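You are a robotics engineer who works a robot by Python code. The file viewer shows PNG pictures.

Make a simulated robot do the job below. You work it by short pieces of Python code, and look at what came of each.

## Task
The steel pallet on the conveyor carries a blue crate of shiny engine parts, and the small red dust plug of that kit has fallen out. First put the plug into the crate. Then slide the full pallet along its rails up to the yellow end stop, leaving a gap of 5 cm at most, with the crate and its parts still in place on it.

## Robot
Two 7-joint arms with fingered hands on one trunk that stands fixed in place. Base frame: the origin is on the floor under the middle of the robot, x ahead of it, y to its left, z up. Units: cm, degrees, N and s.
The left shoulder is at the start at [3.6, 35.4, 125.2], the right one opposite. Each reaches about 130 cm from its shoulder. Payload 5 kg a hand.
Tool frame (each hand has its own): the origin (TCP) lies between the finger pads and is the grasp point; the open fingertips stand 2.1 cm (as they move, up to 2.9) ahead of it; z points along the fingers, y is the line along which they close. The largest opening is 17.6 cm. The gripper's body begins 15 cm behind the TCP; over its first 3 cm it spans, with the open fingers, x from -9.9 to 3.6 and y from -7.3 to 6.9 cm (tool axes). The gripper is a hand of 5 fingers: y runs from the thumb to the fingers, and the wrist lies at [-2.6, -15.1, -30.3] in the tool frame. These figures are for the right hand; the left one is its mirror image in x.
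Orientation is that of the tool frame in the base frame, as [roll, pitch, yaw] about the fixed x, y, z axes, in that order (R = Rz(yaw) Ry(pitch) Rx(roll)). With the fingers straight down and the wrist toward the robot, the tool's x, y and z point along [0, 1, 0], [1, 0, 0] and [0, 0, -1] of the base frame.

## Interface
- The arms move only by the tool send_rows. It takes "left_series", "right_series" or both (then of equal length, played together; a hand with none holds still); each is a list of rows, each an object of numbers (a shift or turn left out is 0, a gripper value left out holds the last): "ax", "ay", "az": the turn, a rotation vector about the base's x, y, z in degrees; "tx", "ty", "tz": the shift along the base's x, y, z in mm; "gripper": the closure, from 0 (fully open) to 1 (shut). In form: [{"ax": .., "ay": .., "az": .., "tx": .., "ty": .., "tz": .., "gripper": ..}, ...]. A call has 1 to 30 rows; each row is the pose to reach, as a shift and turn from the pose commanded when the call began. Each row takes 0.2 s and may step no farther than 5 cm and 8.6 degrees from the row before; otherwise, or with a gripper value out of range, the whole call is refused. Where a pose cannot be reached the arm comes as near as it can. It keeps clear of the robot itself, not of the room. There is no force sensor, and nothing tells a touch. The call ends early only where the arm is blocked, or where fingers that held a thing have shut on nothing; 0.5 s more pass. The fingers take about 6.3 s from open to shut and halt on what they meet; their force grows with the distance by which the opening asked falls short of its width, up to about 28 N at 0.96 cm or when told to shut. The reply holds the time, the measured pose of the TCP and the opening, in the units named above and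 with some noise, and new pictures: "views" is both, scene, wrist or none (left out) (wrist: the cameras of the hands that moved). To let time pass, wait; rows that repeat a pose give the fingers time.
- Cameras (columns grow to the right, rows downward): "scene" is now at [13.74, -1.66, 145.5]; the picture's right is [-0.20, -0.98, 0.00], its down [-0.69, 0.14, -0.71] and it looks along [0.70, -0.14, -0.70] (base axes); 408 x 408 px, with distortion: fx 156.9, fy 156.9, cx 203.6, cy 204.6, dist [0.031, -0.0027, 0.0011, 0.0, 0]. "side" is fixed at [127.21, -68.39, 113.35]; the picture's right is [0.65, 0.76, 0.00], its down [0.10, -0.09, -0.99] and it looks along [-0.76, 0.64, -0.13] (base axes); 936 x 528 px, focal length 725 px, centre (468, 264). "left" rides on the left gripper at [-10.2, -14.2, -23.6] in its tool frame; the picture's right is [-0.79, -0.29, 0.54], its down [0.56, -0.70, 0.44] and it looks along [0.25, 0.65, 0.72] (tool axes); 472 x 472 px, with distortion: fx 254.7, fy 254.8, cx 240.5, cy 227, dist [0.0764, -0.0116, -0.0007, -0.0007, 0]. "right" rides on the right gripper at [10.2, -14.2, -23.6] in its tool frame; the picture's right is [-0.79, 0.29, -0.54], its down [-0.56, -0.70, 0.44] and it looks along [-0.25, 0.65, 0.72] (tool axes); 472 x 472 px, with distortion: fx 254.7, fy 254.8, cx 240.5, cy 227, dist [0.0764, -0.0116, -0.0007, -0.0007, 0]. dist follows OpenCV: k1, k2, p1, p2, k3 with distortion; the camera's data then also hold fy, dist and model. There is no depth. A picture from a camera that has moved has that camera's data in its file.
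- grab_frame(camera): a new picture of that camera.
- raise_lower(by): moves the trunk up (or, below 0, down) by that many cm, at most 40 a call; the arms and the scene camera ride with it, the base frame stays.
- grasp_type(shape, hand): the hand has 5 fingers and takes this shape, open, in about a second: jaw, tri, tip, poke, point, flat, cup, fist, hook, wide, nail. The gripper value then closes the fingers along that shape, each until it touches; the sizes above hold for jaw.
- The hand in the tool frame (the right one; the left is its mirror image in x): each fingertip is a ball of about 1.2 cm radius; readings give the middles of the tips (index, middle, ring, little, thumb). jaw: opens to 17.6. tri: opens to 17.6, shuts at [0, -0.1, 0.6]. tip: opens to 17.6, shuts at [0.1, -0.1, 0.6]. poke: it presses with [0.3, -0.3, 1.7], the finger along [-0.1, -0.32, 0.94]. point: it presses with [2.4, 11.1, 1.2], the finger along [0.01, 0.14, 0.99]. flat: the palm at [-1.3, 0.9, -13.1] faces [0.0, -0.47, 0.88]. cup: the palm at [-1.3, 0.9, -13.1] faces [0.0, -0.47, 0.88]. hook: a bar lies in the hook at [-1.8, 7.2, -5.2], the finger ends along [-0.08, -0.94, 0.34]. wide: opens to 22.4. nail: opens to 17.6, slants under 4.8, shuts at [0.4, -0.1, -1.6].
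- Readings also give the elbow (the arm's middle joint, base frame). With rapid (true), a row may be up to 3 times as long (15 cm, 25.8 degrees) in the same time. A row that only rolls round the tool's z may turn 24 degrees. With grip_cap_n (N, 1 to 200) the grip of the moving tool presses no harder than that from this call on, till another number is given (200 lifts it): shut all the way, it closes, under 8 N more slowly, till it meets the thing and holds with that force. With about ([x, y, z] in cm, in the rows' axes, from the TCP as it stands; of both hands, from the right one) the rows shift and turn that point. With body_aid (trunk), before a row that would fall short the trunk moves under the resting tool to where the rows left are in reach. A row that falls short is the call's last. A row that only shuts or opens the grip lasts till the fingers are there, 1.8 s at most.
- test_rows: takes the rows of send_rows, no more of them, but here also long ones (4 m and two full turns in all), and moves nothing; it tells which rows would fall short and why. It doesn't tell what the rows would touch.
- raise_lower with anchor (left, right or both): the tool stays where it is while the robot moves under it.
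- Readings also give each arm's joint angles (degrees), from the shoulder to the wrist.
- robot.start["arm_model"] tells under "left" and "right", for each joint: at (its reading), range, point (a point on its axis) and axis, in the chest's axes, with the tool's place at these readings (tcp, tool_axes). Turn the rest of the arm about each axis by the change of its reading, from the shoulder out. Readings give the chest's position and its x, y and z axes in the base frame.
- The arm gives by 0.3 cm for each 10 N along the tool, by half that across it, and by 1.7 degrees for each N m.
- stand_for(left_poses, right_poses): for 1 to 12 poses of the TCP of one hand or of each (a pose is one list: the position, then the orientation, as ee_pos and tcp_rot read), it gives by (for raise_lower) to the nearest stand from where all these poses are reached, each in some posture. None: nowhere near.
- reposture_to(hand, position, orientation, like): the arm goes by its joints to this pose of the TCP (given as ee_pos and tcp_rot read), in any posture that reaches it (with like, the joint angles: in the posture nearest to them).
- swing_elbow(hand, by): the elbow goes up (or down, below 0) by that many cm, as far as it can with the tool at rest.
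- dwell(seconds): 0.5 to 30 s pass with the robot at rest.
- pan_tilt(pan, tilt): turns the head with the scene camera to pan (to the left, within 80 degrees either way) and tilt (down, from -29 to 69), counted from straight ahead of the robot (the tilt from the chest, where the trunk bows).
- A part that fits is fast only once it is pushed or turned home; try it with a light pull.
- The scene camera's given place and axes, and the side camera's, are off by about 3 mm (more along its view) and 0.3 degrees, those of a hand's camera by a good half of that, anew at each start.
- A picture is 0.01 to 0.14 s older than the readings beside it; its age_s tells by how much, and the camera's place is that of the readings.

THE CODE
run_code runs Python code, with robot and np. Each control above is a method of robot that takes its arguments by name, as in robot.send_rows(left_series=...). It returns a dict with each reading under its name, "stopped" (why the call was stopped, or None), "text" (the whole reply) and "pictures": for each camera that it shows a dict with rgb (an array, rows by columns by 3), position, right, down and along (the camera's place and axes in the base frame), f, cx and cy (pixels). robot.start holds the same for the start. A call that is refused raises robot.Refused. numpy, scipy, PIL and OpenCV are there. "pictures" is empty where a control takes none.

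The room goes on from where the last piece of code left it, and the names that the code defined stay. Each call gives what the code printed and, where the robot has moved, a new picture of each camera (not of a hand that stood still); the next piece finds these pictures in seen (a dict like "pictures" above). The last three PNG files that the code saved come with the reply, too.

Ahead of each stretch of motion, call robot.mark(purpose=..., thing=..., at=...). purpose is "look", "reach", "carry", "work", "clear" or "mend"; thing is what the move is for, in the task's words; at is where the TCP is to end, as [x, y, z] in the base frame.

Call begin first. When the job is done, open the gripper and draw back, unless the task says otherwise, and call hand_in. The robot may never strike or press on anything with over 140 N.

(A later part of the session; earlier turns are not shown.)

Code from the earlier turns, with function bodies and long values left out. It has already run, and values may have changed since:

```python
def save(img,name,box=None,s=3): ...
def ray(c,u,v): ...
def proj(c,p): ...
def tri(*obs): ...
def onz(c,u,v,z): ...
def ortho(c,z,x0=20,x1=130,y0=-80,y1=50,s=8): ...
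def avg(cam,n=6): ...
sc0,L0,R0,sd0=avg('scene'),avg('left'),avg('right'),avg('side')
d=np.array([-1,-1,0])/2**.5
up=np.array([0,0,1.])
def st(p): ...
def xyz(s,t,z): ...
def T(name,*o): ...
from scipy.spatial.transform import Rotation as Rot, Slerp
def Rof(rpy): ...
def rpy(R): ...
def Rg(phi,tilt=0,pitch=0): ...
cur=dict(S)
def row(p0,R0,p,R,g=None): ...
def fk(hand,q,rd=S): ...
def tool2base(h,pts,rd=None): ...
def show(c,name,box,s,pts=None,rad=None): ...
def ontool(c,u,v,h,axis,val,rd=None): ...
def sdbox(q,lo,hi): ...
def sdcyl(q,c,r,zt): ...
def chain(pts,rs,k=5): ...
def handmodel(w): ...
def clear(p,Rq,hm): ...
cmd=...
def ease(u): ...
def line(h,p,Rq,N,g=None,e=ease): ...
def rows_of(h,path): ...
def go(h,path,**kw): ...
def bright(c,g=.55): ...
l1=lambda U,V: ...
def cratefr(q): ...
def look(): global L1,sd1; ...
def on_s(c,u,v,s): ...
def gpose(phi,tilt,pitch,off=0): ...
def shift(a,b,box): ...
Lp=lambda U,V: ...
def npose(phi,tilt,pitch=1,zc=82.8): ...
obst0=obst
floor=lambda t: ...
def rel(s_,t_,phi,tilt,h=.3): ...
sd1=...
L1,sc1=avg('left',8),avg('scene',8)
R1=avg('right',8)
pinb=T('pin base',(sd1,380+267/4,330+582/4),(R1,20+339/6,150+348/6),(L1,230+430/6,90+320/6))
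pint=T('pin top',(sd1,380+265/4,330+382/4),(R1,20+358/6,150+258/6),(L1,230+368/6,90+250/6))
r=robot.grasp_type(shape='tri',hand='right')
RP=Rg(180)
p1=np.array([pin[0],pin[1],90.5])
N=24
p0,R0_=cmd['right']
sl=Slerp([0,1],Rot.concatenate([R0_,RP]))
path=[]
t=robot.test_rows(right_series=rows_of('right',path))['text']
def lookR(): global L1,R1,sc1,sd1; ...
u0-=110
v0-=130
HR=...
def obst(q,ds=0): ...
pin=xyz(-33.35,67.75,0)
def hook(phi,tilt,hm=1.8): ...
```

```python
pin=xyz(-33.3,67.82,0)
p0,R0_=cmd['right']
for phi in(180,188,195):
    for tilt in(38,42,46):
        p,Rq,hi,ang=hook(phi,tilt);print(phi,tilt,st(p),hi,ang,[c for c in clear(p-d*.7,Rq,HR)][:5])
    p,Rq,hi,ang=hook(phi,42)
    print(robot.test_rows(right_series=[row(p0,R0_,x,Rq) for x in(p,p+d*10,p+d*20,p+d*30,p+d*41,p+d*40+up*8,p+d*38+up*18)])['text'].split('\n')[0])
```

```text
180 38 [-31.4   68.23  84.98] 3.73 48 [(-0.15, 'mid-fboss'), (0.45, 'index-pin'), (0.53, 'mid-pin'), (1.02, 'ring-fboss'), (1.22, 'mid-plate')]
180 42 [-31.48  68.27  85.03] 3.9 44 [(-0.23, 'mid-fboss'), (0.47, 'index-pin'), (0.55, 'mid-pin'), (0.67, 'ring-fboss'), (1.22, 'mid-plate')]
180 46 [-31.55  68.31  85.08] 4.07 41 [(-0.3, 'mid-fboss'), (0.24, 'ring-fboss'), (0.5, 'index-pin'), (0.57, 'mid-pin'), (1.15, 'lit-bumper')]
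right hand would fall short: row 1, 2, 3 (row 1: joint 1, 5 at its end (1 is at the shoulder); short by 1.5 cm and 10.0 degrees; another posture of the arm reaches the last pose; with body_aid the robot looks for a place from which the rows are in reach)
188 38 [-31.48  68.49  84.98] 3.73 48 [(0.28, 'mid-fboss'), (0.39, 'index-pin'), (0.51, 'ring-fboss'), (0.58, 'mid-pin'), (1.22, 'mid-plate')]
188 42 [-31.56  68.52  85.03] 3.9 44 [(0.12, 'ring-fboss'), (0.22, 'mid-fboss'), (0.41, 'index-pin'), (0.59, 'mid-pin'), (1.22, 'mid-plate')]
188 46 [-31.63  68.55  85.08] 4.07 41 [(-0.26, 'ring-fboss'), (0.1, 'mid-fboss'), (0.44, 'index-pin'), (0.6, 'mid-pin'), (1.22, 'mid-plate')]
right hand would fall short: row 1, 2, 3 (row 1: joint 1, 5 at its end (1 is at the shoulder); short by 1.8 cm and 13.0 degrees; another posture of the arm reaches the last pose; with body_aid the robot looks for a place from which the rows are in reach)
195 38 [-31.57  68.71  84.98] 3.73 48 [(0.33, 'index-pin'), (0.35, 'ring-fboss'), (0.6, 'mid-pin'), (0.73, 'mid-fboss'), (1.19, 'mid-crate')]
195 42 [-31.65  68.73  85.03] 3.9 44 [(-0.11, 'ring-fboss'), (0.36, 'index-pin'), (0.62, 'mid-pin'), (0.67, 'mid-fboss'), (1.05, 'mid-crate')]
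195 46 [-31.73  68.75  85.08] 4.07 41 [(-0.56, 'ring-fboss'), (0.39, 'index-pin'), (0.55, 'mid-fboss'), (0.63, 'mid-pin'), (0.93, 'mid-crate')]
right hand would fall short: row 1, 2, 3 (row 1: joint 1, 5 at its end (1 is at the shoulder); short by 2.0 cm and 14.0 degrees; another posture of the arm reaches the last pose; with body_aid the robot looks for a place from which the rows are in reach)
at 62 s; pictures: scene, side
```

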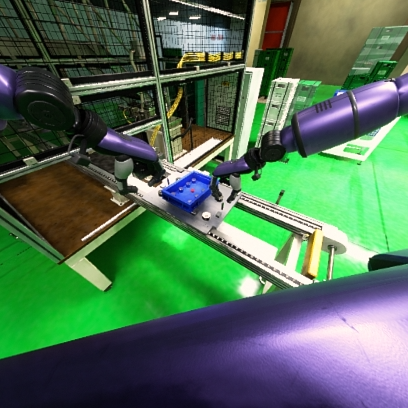

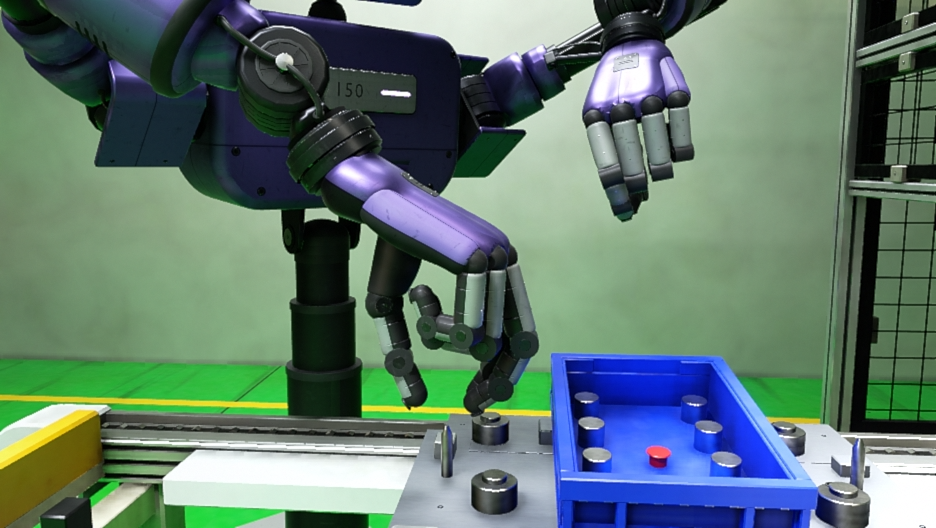

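```python
def hook(phi,tilt,pitch=0,hm=1.8):
    Rq=Rg(phi,tilt,pitch);a,b=Rq.apply([[1.55,3.06,.76],[-1.65,3.07,.71]]);e=(a-b)[:2];w=np.linalg.norm(e)/2
    nrm=np.array([e[1],-e[0]])/(2*w);nrm*=np.sign(nrm@d[:2]);c=(a+b)[:2]/2+nrm*np.sqrt(1.73**2-w*w)
    return np.array([*(pin[:2]-c),81.6+hm-min(a[2],b[2])]),Rq,round(hm+abs(a[2]-b[2]),2),round(np.degrees(np.arcsin(w/1.73)))
for phi,tilt,pitch in[(180,30,0),(170,40,0),(160,40,0),(180,40,10),(188,40,15),(188,40,25),(180,40,20),(188,40,-10),(180,-40,0),(190,-40,0),(200,-40,0),(190,-40,10)]:
    p,Rq,hi,ang=hook(phi,tilt,pitch)
    print(phi,tilt,pitch,hi,ang,clear(p-d*.6,Rq,HR)[:3])
    print('    ',robot.test_rows(right_series=[row(p0,R0_,x,Rq) for x in(p,p+d*10,p+d*20,p+d*30,p+d*41,p+d*40+up*8,p+d*38+up*18)])['text'].split('\n')[0][:150])
```

```text
180 30 0 3.36 54 [(0.05, 'mid-fboss'), (0.32, 'index-pin'), (0.42, 'mid-pin')]
     every row is in reach
170 40 0 3.82 46 [(-0.51, 'mid-fboss'), (0.41, 'mid-pin'), (0.44, 'index-pin')]
     right hand would fall short: row 1, 2 (row 1: joint 1, 5 at its end (1 is at the shoulder); short by 0.9 cm and 6.0 degrees; another posture of the ar
160 40 0 3.82 46 [(-0.59, 'mid-fboss'), (0.35, 'mid-pin'), (0.47, 'index-pin')]
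     right hand would fall short: row 1 (row 1: joint 1, 5 at its end (1 is at the shoulder); short by 0.4 cm and 3.0 degrees; another posture of the arm r
180 40 10 3.82 46 [(-0.22, 'mid-fboss'), (0.2, 'ring-fboss'), (0.38, 'index-pin')]
     right hand would fall short: row 1, 2 (row 1: joint 1, 5 at its end (1 is at the shoulder); short by 1.1 cm and 8.0 degrees; another posture of the ar
188 40 15 3.82 46 [(-0.29, 'ring-fboss'), (0.2, 'mid-crate'), (0.32, 'index-pin')]
     right hand would fall short: row 1, 2 (row 1: joint 1, 2, 5 at its end (1 is at the shoulder); short by 1.3 cm and 10.0 degrees; another posture of th
188 40 25 3.83 46 [(-1.35, 'mid-crate'), (-0.66, 'ring-fboss'), (-0.44, 'ring-crate')]
     right hand would fall short: row 1, 2 (row 1: joint 1, 2 at its end (1 is at the shoulder); short by 1.7 cm and 16.0 degrees; another posture of the a
180 40 20 3.82 46 [(-0.41, 'ring-fboss'), (-0.18, 'mid-fboss'), (0.26, 'mid-crate')]
     right hand would fall short: row 1, 2 (row 1: joint 1, 2, 5 at its end (1 is at the shoulder); short by 1.1 cm and 9.0 degrees; another posture of the
188 40 -10 3.82 46 [(0.21, 'mid-fboss'), (0.25, 'index-pin'), (0.5, 'mid-pin')]
     right hand would fall short: row 1, 2, 3 (row 1: joint 1, 5 at its end (1 is at the shoulder); short by 2.0 cm and 13.0 degrees; another posture of th
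180 -40 0 3.9 44 [(0.39, 'index-pin'), (0.47, 'mid-pin'), (1.22, 'index-plate')]
     right hand would fall short: row 3, 4, 5, 6, 7 (row 3: joint 4 at its end (1 is at the shoulder); short by 6.8 cm and 0.0 degrees; the last pose is in
190 -40 0 3.9 44 [(0.32, 'index-pin'), (0.51, 'mid-pin'), (1.22, 'index-plate')]
     right hand would fall short: row 3, 4, 5, 6, 7 (row 3: joint 4 at its end (1 is at the shoulder); short by 6.4 cm and 0.0 degrees; the last pose is in
200 -40 0 3.9 44 [(0.24, 'index-pin'), (0.54, 'mid-pin'), (0.81, 'index-sblock')]
     right hand would fall short: row 3, 4, 5, 6, 7 (row 3: joint 4 at its end (1 is at the shoulder); short by 3.4 cm and 0.0 degrees; the last pose is in
190 -40 10 3.89 44 [(0.32, 'index-pin'), (0.51, 'mid-pin'), (1.22, 'index-plate')]
     right hand would fall short: row 3, 4, 5, 6, 7 (row 3: joint 4 at its end (1 is at the shoulder); short by 4.9 cm and 0.0 degrees; the last pose is in
at 62 s; pictures: scene, side
```

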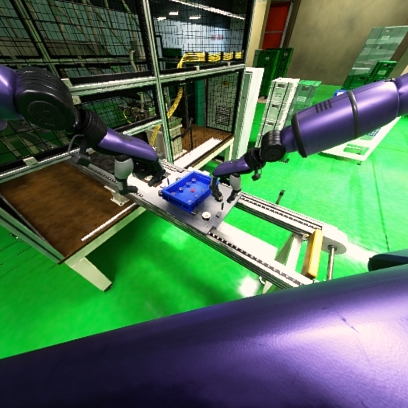

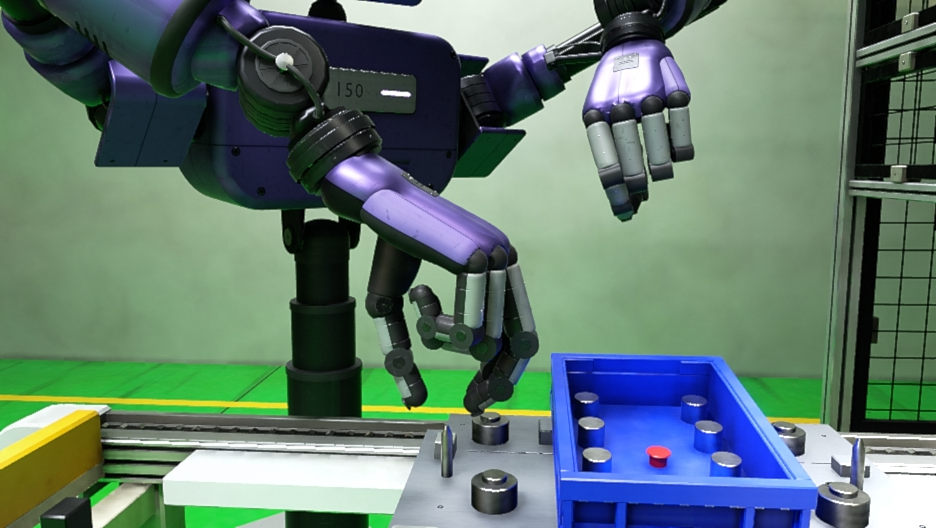

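```python
RP=Rg(180,28);MT=np.array([-1.65,3.07,.71])
ph=xyz(-33.3-1.72,67.82+.2,81.6+2.1)-RP.apply(MT)
pd_=ph-d*.7;print(st(ph),clear(pd_,RP,HR)[:5])
N=10;sl=Slerp([0,1],Rot.concatenate([R0_,RP]));path=[]
for i in range(1,N+1):
    u=ease(min(1,i/7));p=p0+(pd_-p0)*u;p[2]=p0[2]+(pd_[2]-p0[2])*ease(i/N);path.append((p,sl(u),None))
path.append((ph-d*.3,RP,None))
cl=[clear(p,Rq,HR)[0] for p,Rq,g in path];print(cl)
t=robot.test_rows(right_series=rows_of('right',path+[(ph+d*k,RP,None) for k in(10,20,30,42)]))['text'];print(t)
if t.startswith('every') and min(cl)[0]>.2:
    robot.mark(purpose='reach',thing='steel pallet',at=ph.round(1).tolist())
    go('right',path);lookR()
```

```text
[-31.95  66.9   85.1 ] [(0.66, 'mid-pin'), (1.18, 'mid-fboss'), (1.52, 'mid-plate'), (1.71, 'index-pin'), (1.74, 'index-sblock')]
[(2.67, 'thumb-pin'), (2.3, 'mid-pin'), (1.69, 'mid-pin'), (1.13, 'mid-pin'), (0.85, 'mid-pin'), (0.71, 'mid-pin'), (0.66, 'mid-pin'), (0.66, 'mid-pin'), (0.66, 'mid-pin'), (0.66, 'mid-pin'), (0.26, 'mid-pin')]
every row is in reach
right fingertips at the last pose, as now bent (base frame): [[41.0, -51.2, 85.3], [43.0, -53.1, 83.8], [45.2, -61.3, 91.6], [46.7, -63.1, 91.6], [37.6, -56.7, 84.7]]
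time: 64.8
right_ee_pos: [69.96, -24.5, 85.07]
right_tcp_rot: [179.5, -27.9, 135.5]
right_width: 3.64
right_shape: tri
right_fingertips: [[1.55, 3.06, 0.76], [-1.65, 3.07, 0.71], [-4.4, -1.2, -9.69], [-6.43, -1.44, -10.81], [-0.01, -3.28, 0.56]]
right_joint angles: [-64.4, 132.7, 41.8, 98.9, 158.2, -28.8, -38.3]
right_elbow: [37.88, -70.53, 135.62]
right joints allow a turn about the tool's z of: [30.0, 0.0]
chest position: [3.4, -0.12, 125.11]
chest axes: [[0.9968, 0.0, -0.0794], [0.0, 1.0, 0.0001], [0.0794, -0.0001, 0.9968]] 
stopped None
aim [ 70.11 -24.5   85.1 ] [180. -28. 135.] err [-0.15 -0.   -0.03] [ 0.24 -0.38  0.27]
[array([-35.2 ,  65.05,  85.15]), array([-35.23,  67.9 ,  83.69]), array([-28.87,  66.56,  84.55])]
at 65 s; pictures: scene, right, side, a.png, b.png, c.png
```

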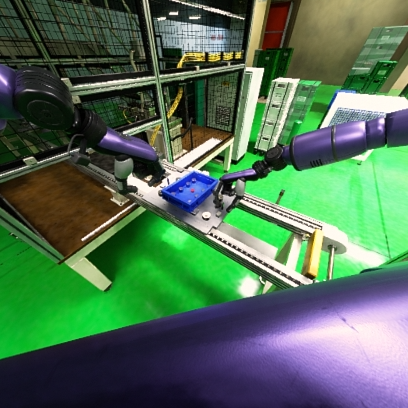

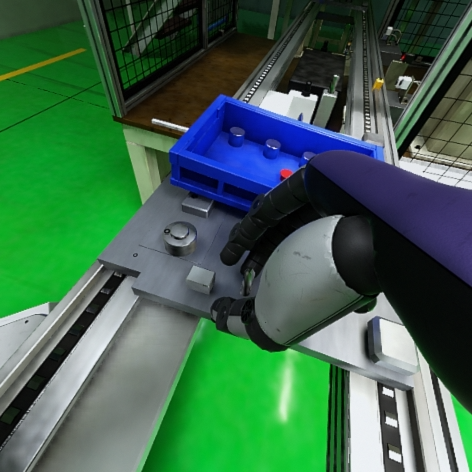

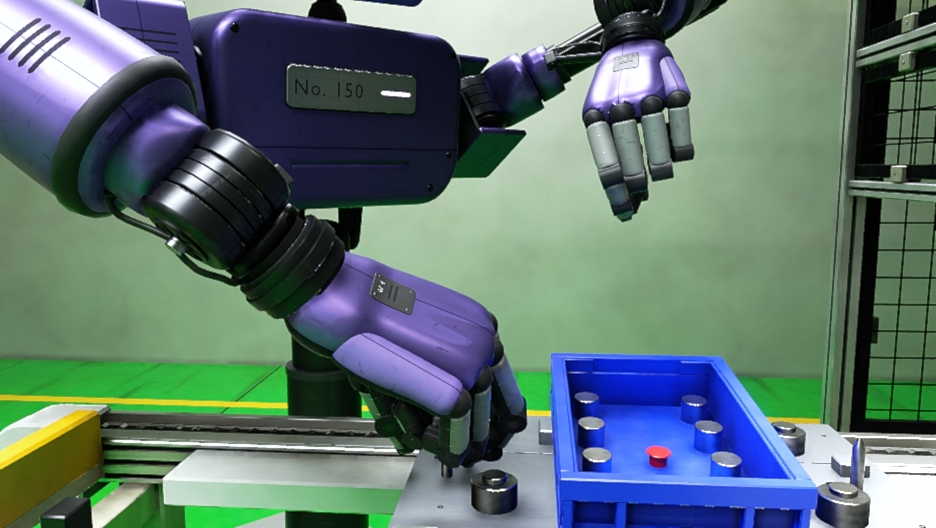

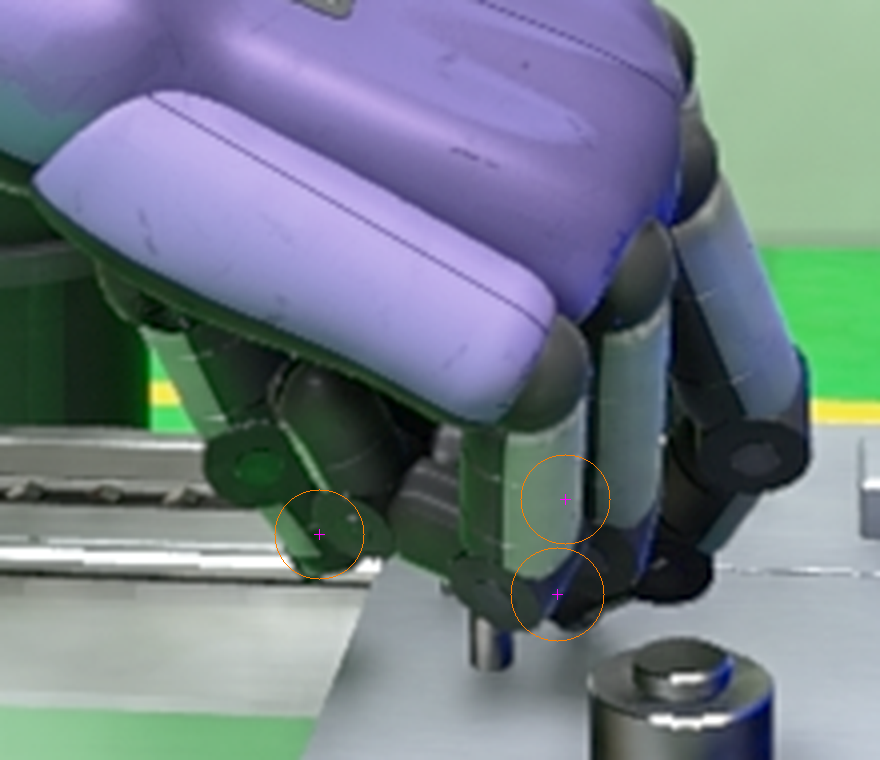

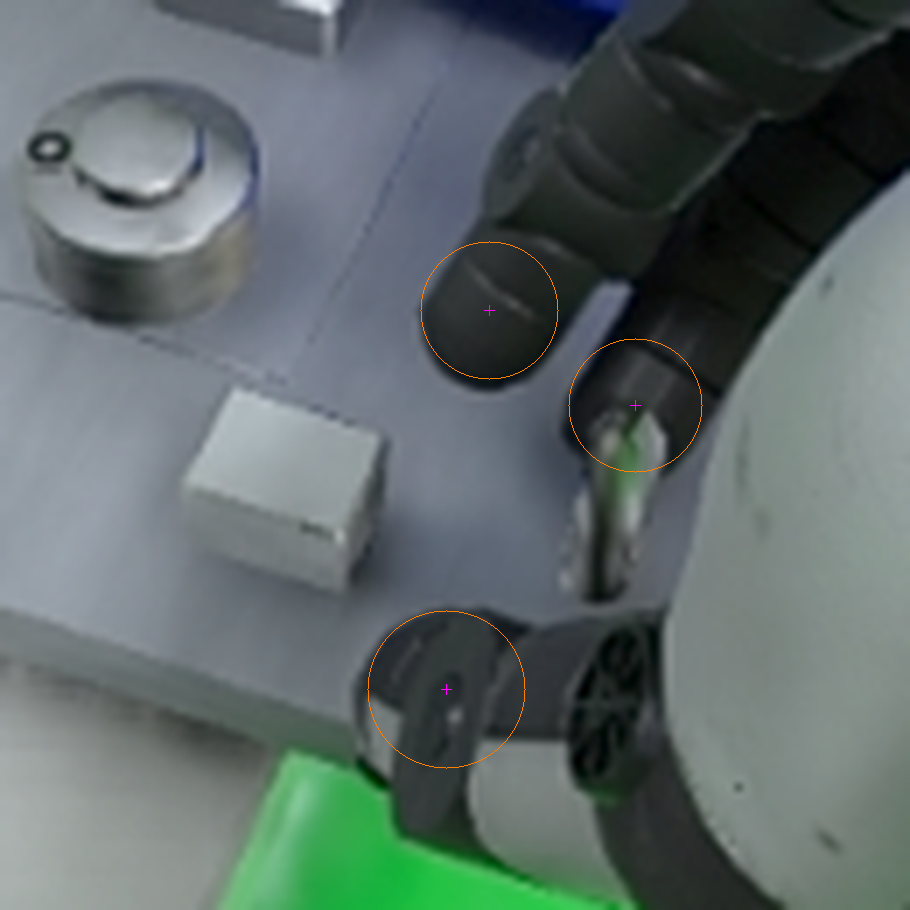

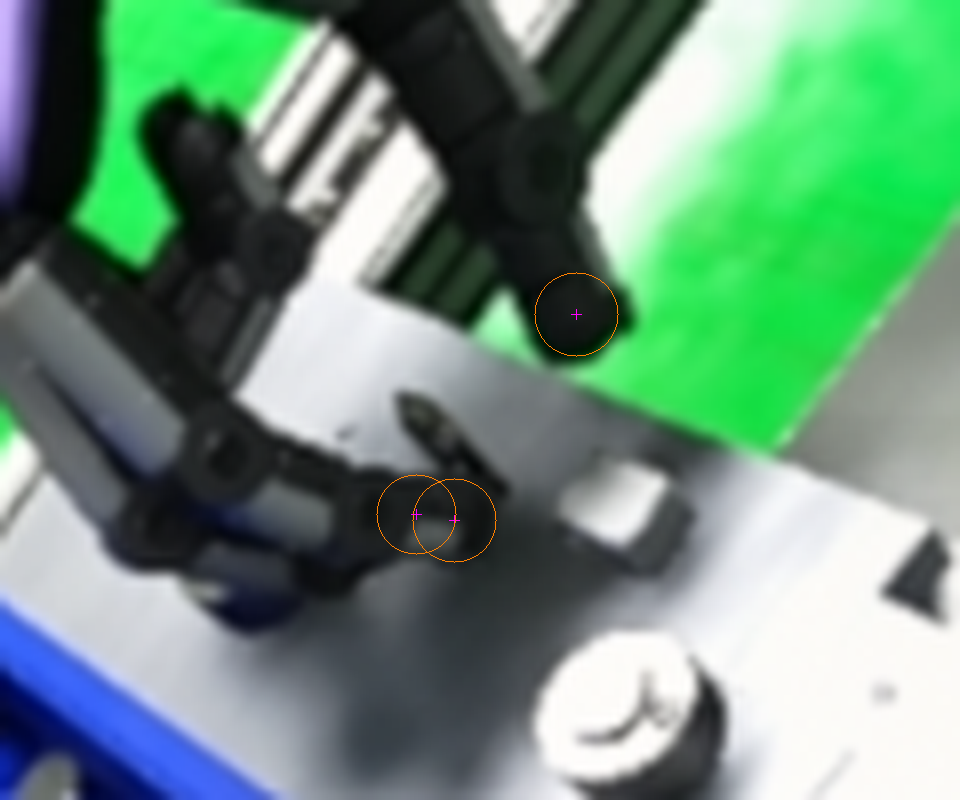

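```python
robot.mark(purpose='work',thing='steel pallet',at=(ph+d*40).round(1).tolist())
r=go('right',line('right',ph+d*5,RP,10))
if r['stopped']: cmd['right']=(np.array(cur['right_ee_pos']),Rof(cur['right_tcp_rot']))
lookR()
```

```text
time: 67.3
right_ee_pos: [66.37, -27.99, 85.12]
right_tcp_rot: [179.6, -28.4, 135.4]
right_width: 3.37
right_shape: tri
right_fingertips: [[1.55, 3.06, 0.76], [-1.6, 1.74, 0.07], [-4.4, -1.2, -9.69], [-6.43, -1.44, -10.81], [-0.01, -3.28, 0.56]]
right_joint angles: [-62.0, 127.1, 39.6, 103.2, 155.5, -29.6, -38.5]
right_elbow: [33.79, -73.67, 135.84]
right joints allow a turn about the tool's z of: [30.0, -10.0]
chest position: [3.44, -0.09, 125.11]
chest axes: [[0.9968, 0.0, -0.0798], [0.0, 1.0, -0.0001], [0.0798, 0.0001, 0.9968]] 
stopped None
aim [ 66.36 -28.25  85.1 ] [180. -28. 135.] err [0.01 0.26 0.02] [0.53 0.04 0.21]
[array([-30.19,  64.99,  85.21]), array([-28.89,  68.09,  84.31]), array([-23.86,  66.48,  84.6 ])]
at 67 s; pictures: scene, right, side, a.png, b.png, c.png
```

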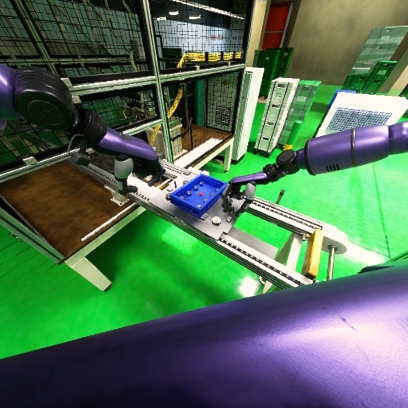

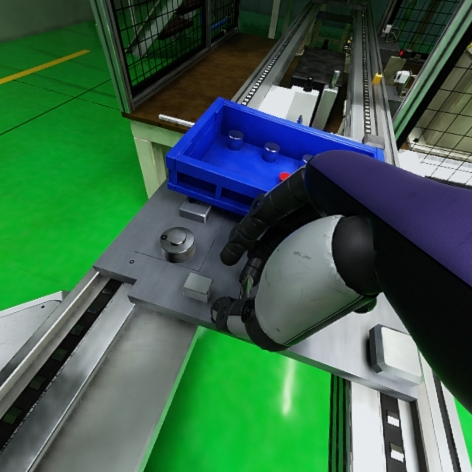

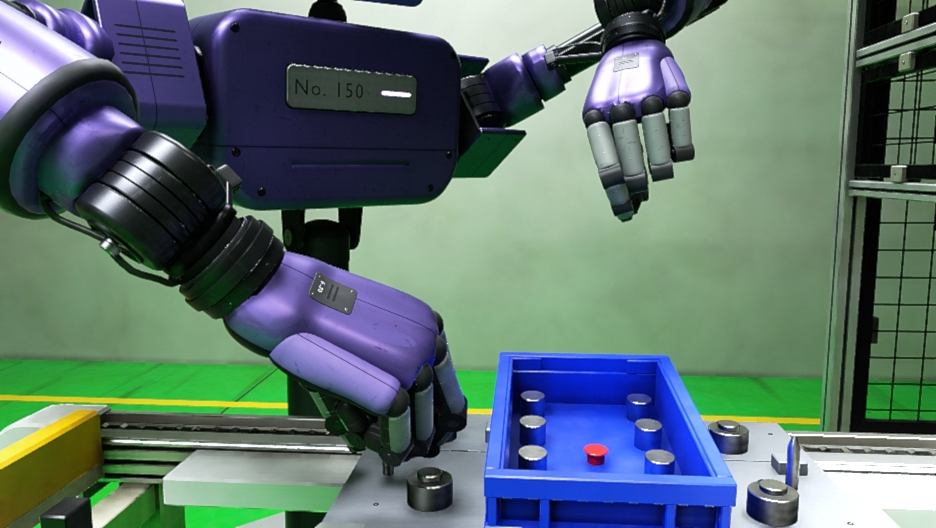

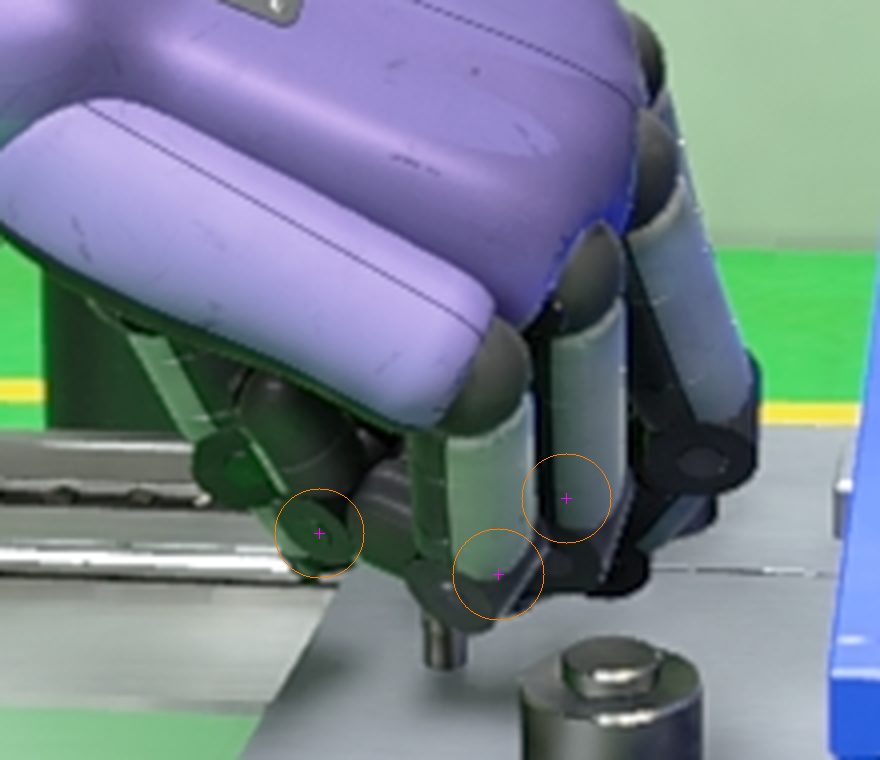

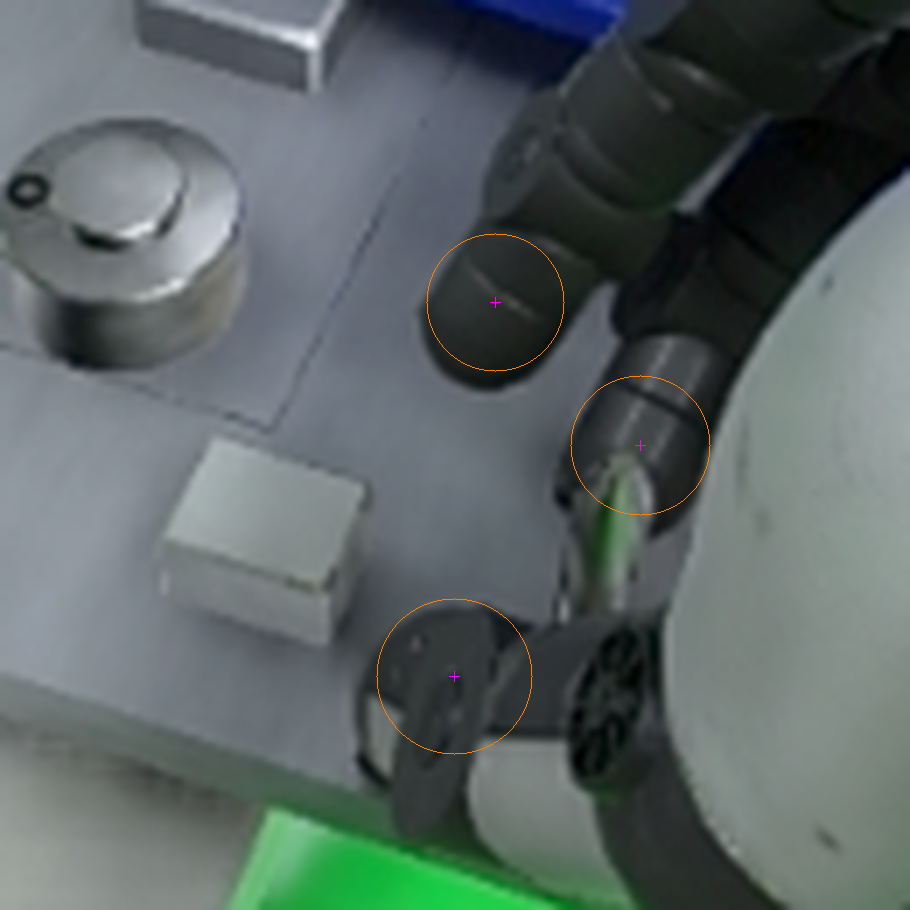

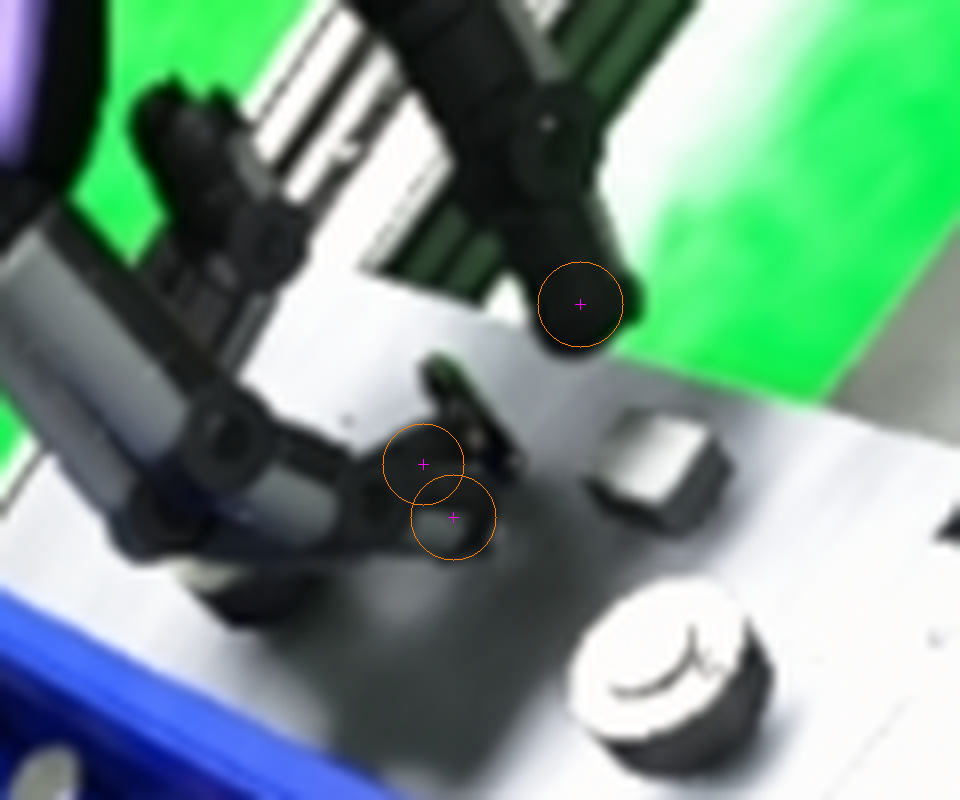

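```python
u0,v0=proj(sd1,cur['right_ee_pos'])[0].astype(int);u0-=110;v0-=130
b0=st(onz(sd0,380+457/4,330+578/4,84.55));b1=st(onz(sd1,u0+609/4,v0+657/4,84.55));print(b0,b1,b1-b0)
print('stop edge',[st(onz(sd0,U/3,350+V/3,82.5)) for U,V in[(298,192),(150,275),(2,356)]])
print('stop edge R',[st(onz(R0,140+U/7,380+V/7,82.5)) for U,V in[(495,372),(155,640)]])
print('stop edge scene',[st(onz(sc0,280+U/10,205+V/10,82.5)) for U,V in[(345,250),(270,670)]])
print('front edge',st(onz(sd1,u0+338/4,v0+588/4,81.8)),st(onz(sd1,u0+243/4,v0+755/4,81.8)),st(onz(R1,130,294,81.65)),st(onz(R1,417,396,81.65)))
```

```text
[-38.64  73.38  84.55] [-32.48  73.39  84.55] [6.16 0.01 0.  ]
stop edge [array([11.75, 54.94, 82.5 ]), array([11.91, 64.17, 82.5 ]), array([12.17, 71.57, 82.5 ])]
stop edge R [array([12.11, 81.11, 82.5 ]), array([12.2 , 72.64, 82.5 ])]
stop edge scene [array([11. , 79.5, 82.5]), array([11.19, 55.32, 82.5 ])]
front edge [-23.55  63.32  81.8 ] [-23.6  73.5  81.8] [-23.05  55.28  81.65] [-23.17  86.98  81.65]
at 67 s; pictures: none, as the robot has not moved
```

```python
def trap(u,a=.25):
    v=1/(1-a)
    return v*u*u/(2*a) if u<a else (1-v*(1-u)**2/(2*a) if u>1-a else v*(u-a/2))
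pe=cmd['right'][0]+d*33.0
path=line('right',pe,RP,30,e=trap)
t=robot.test_rows(right_series=rows_of('right',path))['text'];print(t)
if t.startswith('every'):
    robot.mark(purpose='work',thing='steel pallet',at=pe.round(1).tolist())
    r=go('right',path)
    if r['stopped']: cmd['right']=(np.array(cur['right_ee_pos']),Rof(cur['right_tcp_rot']))
    lookR()
```

```text
every row is in reach
right fingertips at the last pose, as now bent (base frame): [[43.8, -48.3, 85.3], [45.1, -51.4, 84.3], [48.1, -58.5, 91.6], [49.5, -60.3, 91.6], [40.4, -53.9, 84.7]]
time: 73.8
right_ee_pos: [43.11, -51.35, 85.38]
right_tcp_rot: [179.2, -28.1, 135.8]
right_width: 3.58
right_shape: tri
right_fingertips: [[1.55, 3.06, 0.76], [-1.48, 2.91, 0.67], [-4.4, -1.2, -9.69], [-6.43, -1.44, -10.81], [-0.01, -3.28, 0.56]]
right_joint angles: [-35.2, 71.6, 32.9, 117.1, 115.8, -69.0, -28.2]
right_elbow: [-2.71, -83.26, 112.3]
right joints allow a turn about the tool's z of: [220.0, -20.0]
chest position: [3.49, -0.05, 125.21]
chest axes: [[0.9968, 0.0, -0.0796], [0.0, 1.0, -0.0005], [0.0796, 0.0005, 0.9968]] 
stopped None
aim [ 43.02 -51.58  85.1 ] [180. -28. 135.] err [0.09 0.23 0.28] [ 0.57 -0.42  0.42]
[array([ 2.78, 65.05, 85.48]), array([ 2.89, 67.76, 84.13]), array([ 9.1 , 66.56, 84.84])]
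at 74 s; pictures: scene, right, side, a.png, b.png, c.png
```

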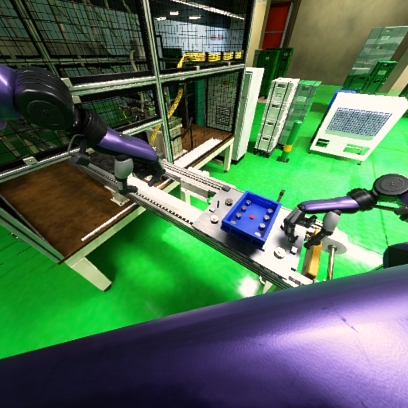

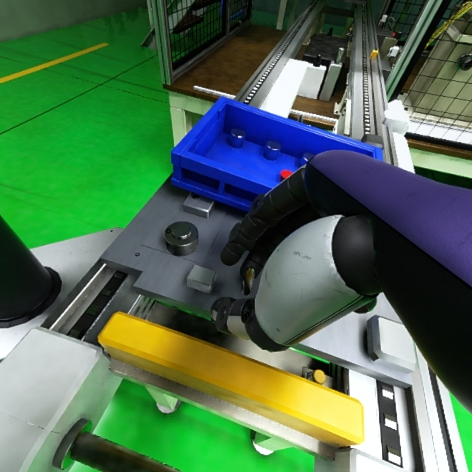

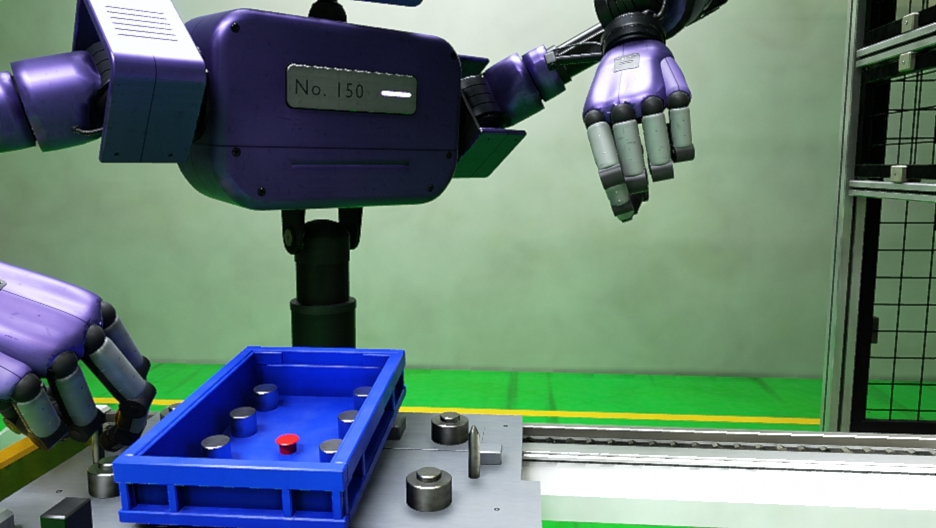

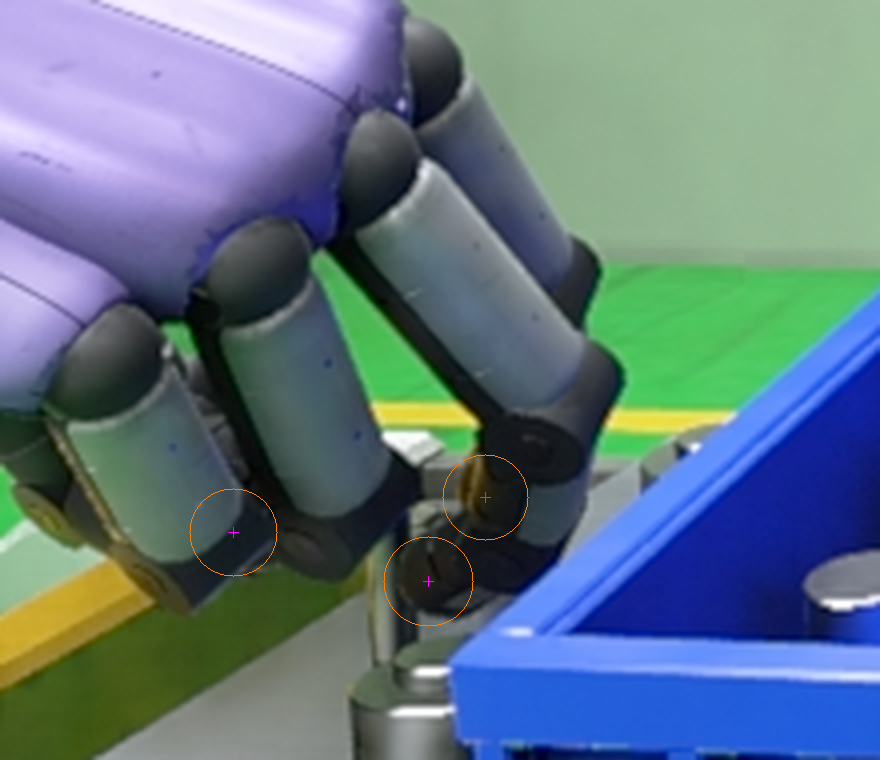

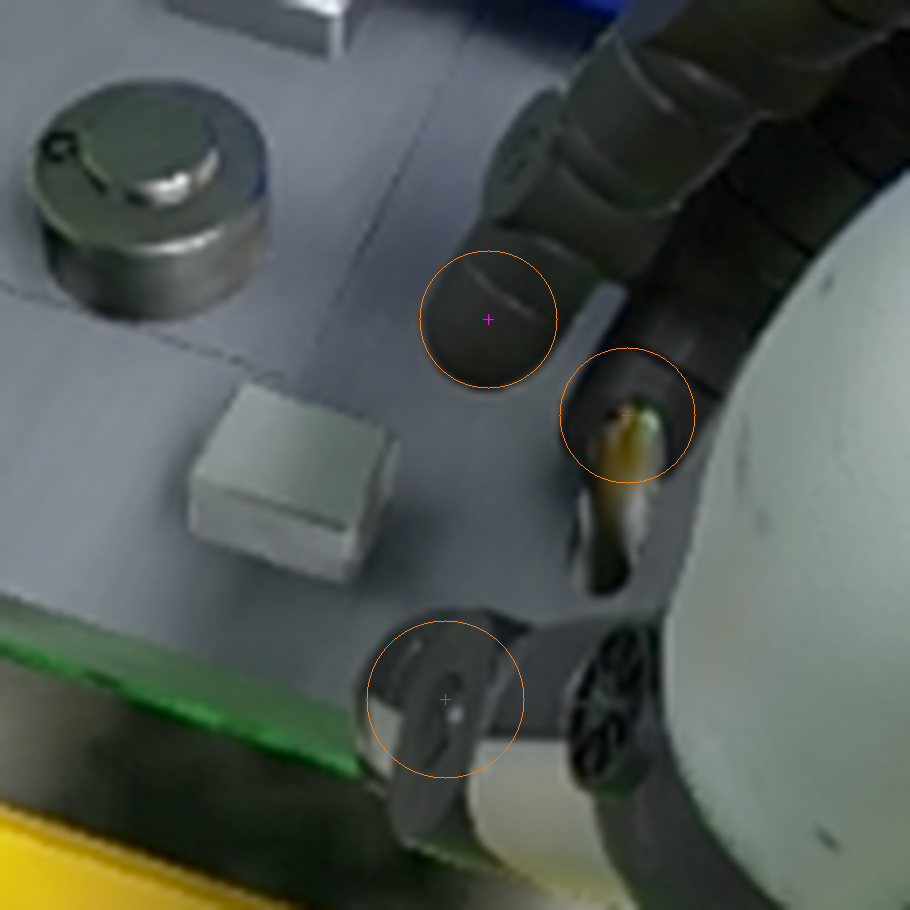

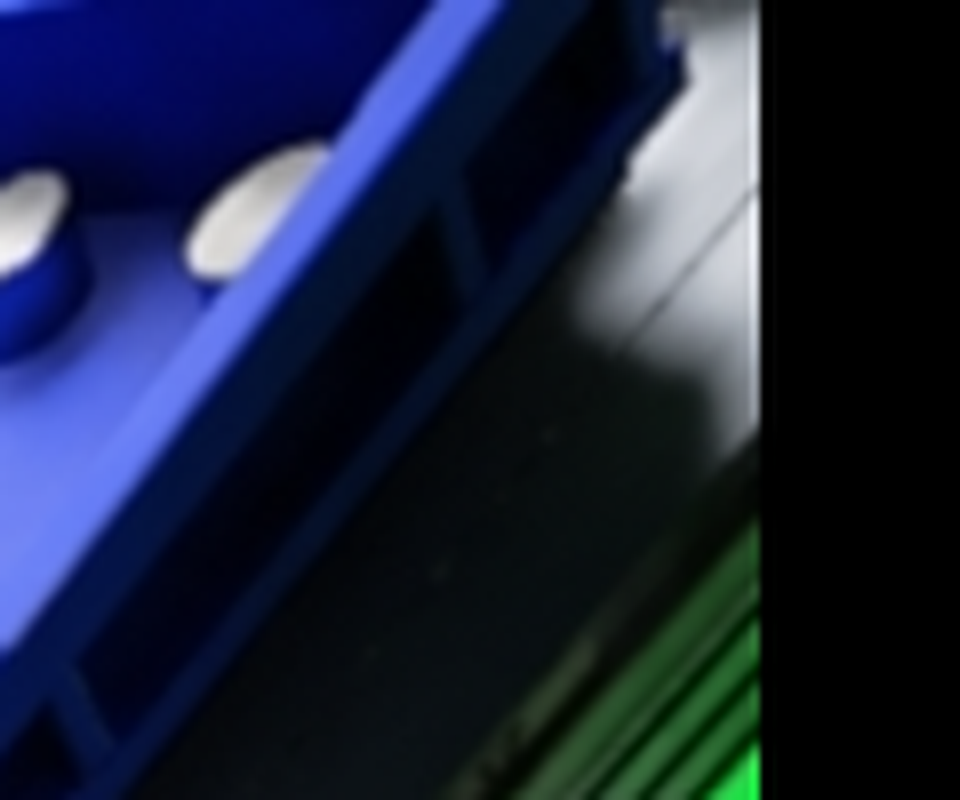

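```python
show(bright(R1,.7),'a.png',(70,250,430,460),3)
b0=st(onz(sd0,650+773/4,330+630/4,84.7));b1=st(onz(sd1,428.5,471,84.7));print(b1-b0)
print('front',st(onz(R1,133,286,81.65)),st(onz(R1,411,384,81.65)),'stop',st(onz(R1,119,311.5,82.5)),st(onz(R1,360,400,82.5)))
T('stop corner',(R1,118,311.5),(sd0,297/3,350+187/3))
```

```text
[37.6  -0.42  0.  ]
front [ 8.51 55.03 81.65] [ 8.29 86.92 81.65] stop [11.94 55.78 82.5 ] [11.79 81.42 82.5 ]
stop corner [ 30.93 -47.56  82.69] [11.76 55.5  82.69] [0.34, 0.34]
at 74 s; pictures: a.png
```

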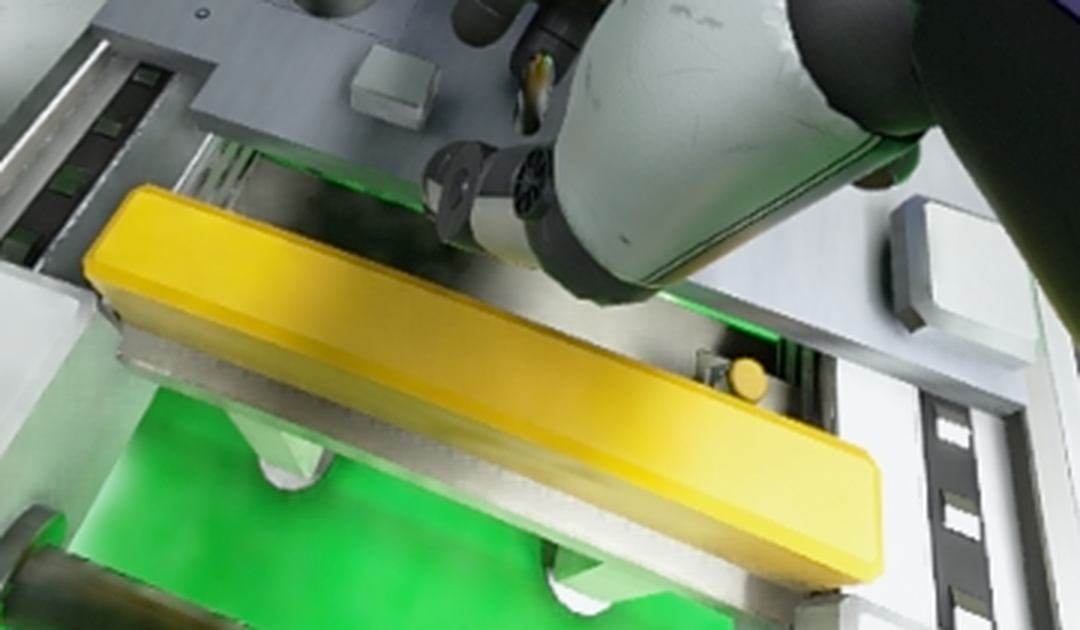

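```python
pe2=pe+d*1.8+up*.4
robot.mark(purpose='work',thing='steel pallet',at=pe2.round(1).tolist())
r=go('right',line('right',pe2,RP,5))
if r['stopped']: cmd['right']=(np.array(cur['right_ee_pos']),Rof(cur['right_tcp_rot']))
R1,sd1=avg('right',4),avg('side',4);show(bright(R1,.7),'a.png',(70,220,430,460),3)
print([st(x) for x in tool2base('right',cur['right_fingertips'])])
```

```text
time: 75.2
right_ee_pos: [41.9, -52.82, 85.49]
right_tcp_rot: [179.6, -28.2, 135.4]
right_width: 3.64
right_shape: tri
right_fingertips: [[1.55, 3.06, 0.76], [-1.52, 3.01, 0.66], [-4.4, -1.2, -9.69], [-6.43, -1.44, -10.81], [-0.01, -3.28, 0.56]]
right_joint angles: [-36.4, 68.9, 35.9, 117.1, 115.0, -72.2, -28.6]
right_elbow: [-4.26, -82.82, 110.93]
right joints allow a turn about the tool's z of: [220.0, -30.0]
chest position: [3.52, -0.08, 125.2]
chest axes: [[0.9968, 0.0, -0.0799], [0.0, 1.0, -0.0002], [0.0799, 0.0002, 0.9968]] 
stopped None
aim [ 41.75 -52.85  85.5 ] [180. -28. 135.] err [ 0.15  0.03 -0.01] [ 0.39 -0.11  0.21]
[array([ 4.67, 65.24, 85.57]), array([ 4.7 , 67.99, 84.21]), array([ 8.93, 75.44, 91.94]), array([ 9.16, 77.76, 91.97]), array([11.  , 66.73, 84.97])]
at 75 s; pictures: scene, right, side, a.png
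```

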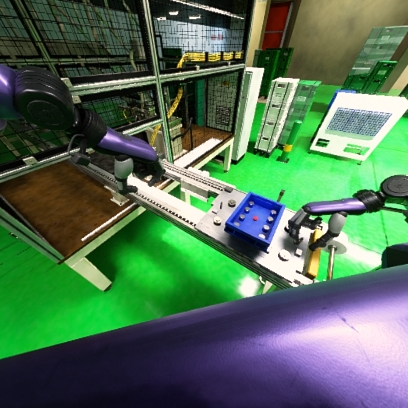

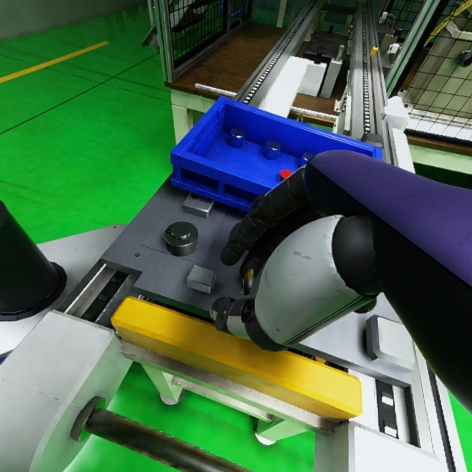

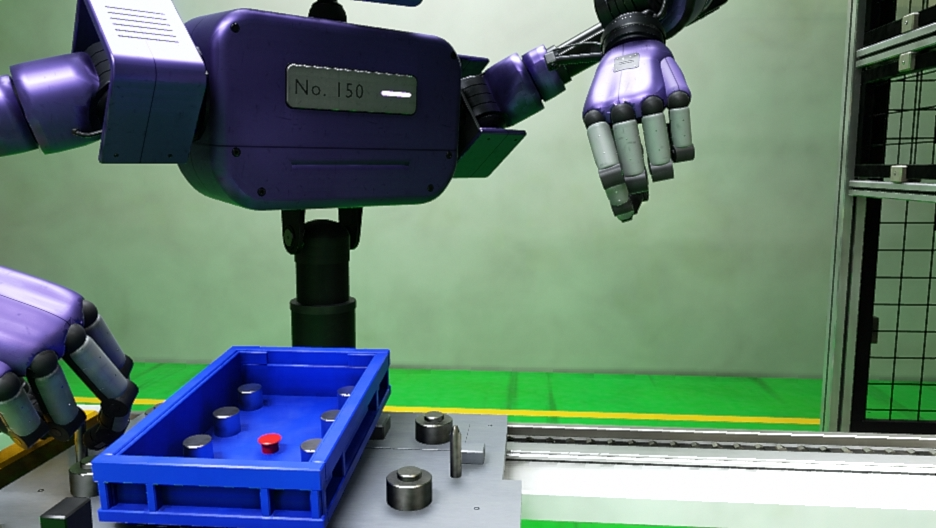

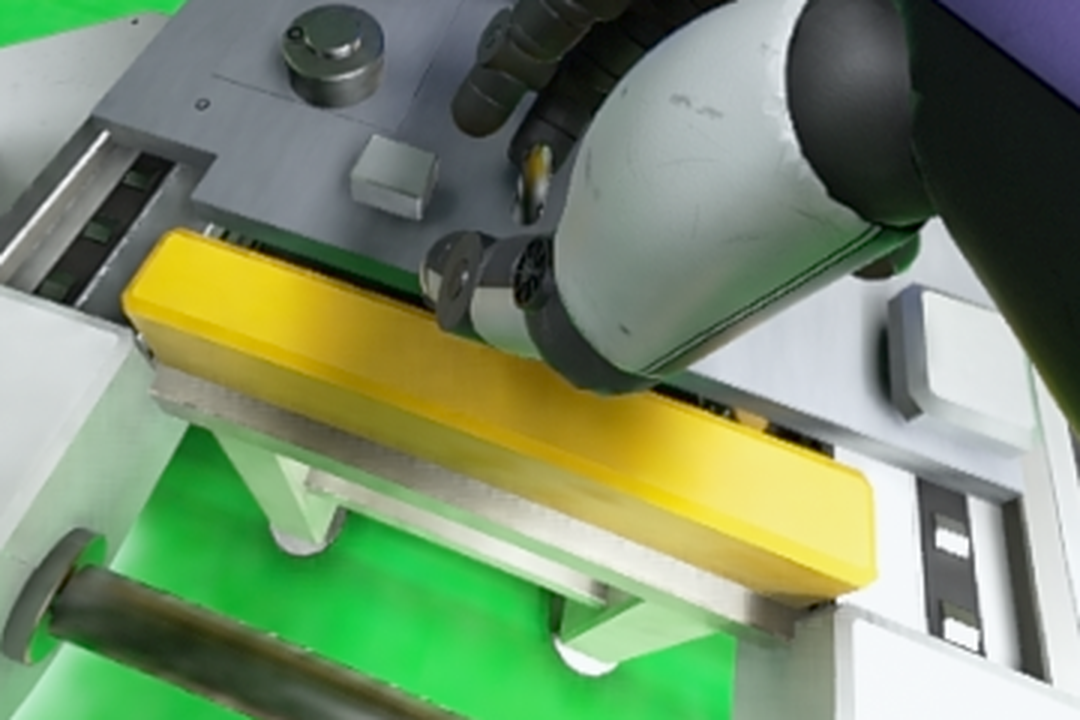

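```python
print('front',st(onz(R1,70+191/3,220+197/3,81.65)),st(onz(R1,70+1020/3,220+488/3,81.65)),'stop',st(onz(R1,70+180/3,220+228/3,82.55)),st(onz(R1,70+865/3,220+472/3,82.55)))
pb=pe2-d*.6+up*.1;pf=pb+up*20;N=24
path=[(pb,RP,None)]
for i in range(1,N+1):
    p=pb+(pf-pb)*(1-(1-i/N)**2.2)*min(1,(i/3)**.7);path.append((p,RP,0. if p[2]>92.5 else None))
rr=rows_of('right',path);print([round(x['tz']) for x in rr])
t=robot.test_rows(right_series=rr)['text'];print(t)
if t.startswith('every'):
    robot.mark(purpose='clear',thing='steel pallet',at=pf.round(1).tolist())
    r=robot.send_rows(right_series=rr,left_series=[{'gripper':0.}]*len(rr));cur.update(r);print(r['text'])
    R1,sd1,sc1,L1=avg('right',4),avg('side',4),avg('scene',4),avg('left',4)
    show(sc1,'a.png',(180,170,350,300),6);show(sd1,'b.png',(0,330,560,528),2)
```

```text
front [10.46 55.18 81.65] [10.31 86.96 81.65] stop [12.06 55.94 82.55] [12.   81.42 82.55]
[1, 9, 27, 52, 67, 81, 95, 107, 119, 130, 140, 149, 157, 165, 172, 178, 183, 188, 192, 195, 197, 199, 200, 201, 201]
every row is in reach
right fingertips at the last pose, as now bent (base frame): [[42.9, -49.2, 105.8], [44.8, -51.2, 104.3], [47.2, -59.4, 112.1], [48.7, -61.1, 112.1], [39.6, -54.7, 105.2]]
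time: 80.5
left_ee_pos: [66.11, 12.11, 105.98]
left_tcp_rot: [-176.2, -10.0, 30.0]
left_width: 16.1
left_shape: nail
left_fingertips: [[0.03, 9.87, 0.54], [1.64, -0.62, -8.31], [4.33, -1.2, -9.57], [6.26, -1.36, -10.74], [0.03, -10.14, 0.29]]
left_joint angles: [130.8, 37.7, -117.2, 119.5, 92.7, -44.7, 19.6]
left_elbow: [37.69, 63.36, 148.63]
right_ee_pos: [42.06, -52.47, 105.57]
right_tcp_rot: [-179.9, -28.2, 135.0]
right_width: 16.91
right_shape: tri
right_fingertips: [[1.45, 9.7, 0.7], [-1.48, 10.02, 0.69], [-4.4, -1.2, -9.69], [-6.43, -1.44, -10.81], [0.05, -10.11, 0.37]]
right_joint angles: [-29.4, 73.7, 52.2, 119.4, 124.1, -85.7, -12.2]
right_elbow: [-0.55, -84.13, 114.48]
left joints allow a turn about the tool's z of: [180.0, -170.0]
right joints allow a turn about the tool's z of: [220.0, -150.0]
trunk travel left (down, up): [-41.0, 39.1]
chest position: [3.45, 0.01, 125.19]
chest axes: [[0.9969, 0.0, -0.0789], [0.0, 1.0, 0.0001], [0.0789, -0.0001, 0.9969]]
head pan, tilt: [-11.6, 43.8]
at 82 s; pictures: scene, right, left, side, a.png, b.png
```

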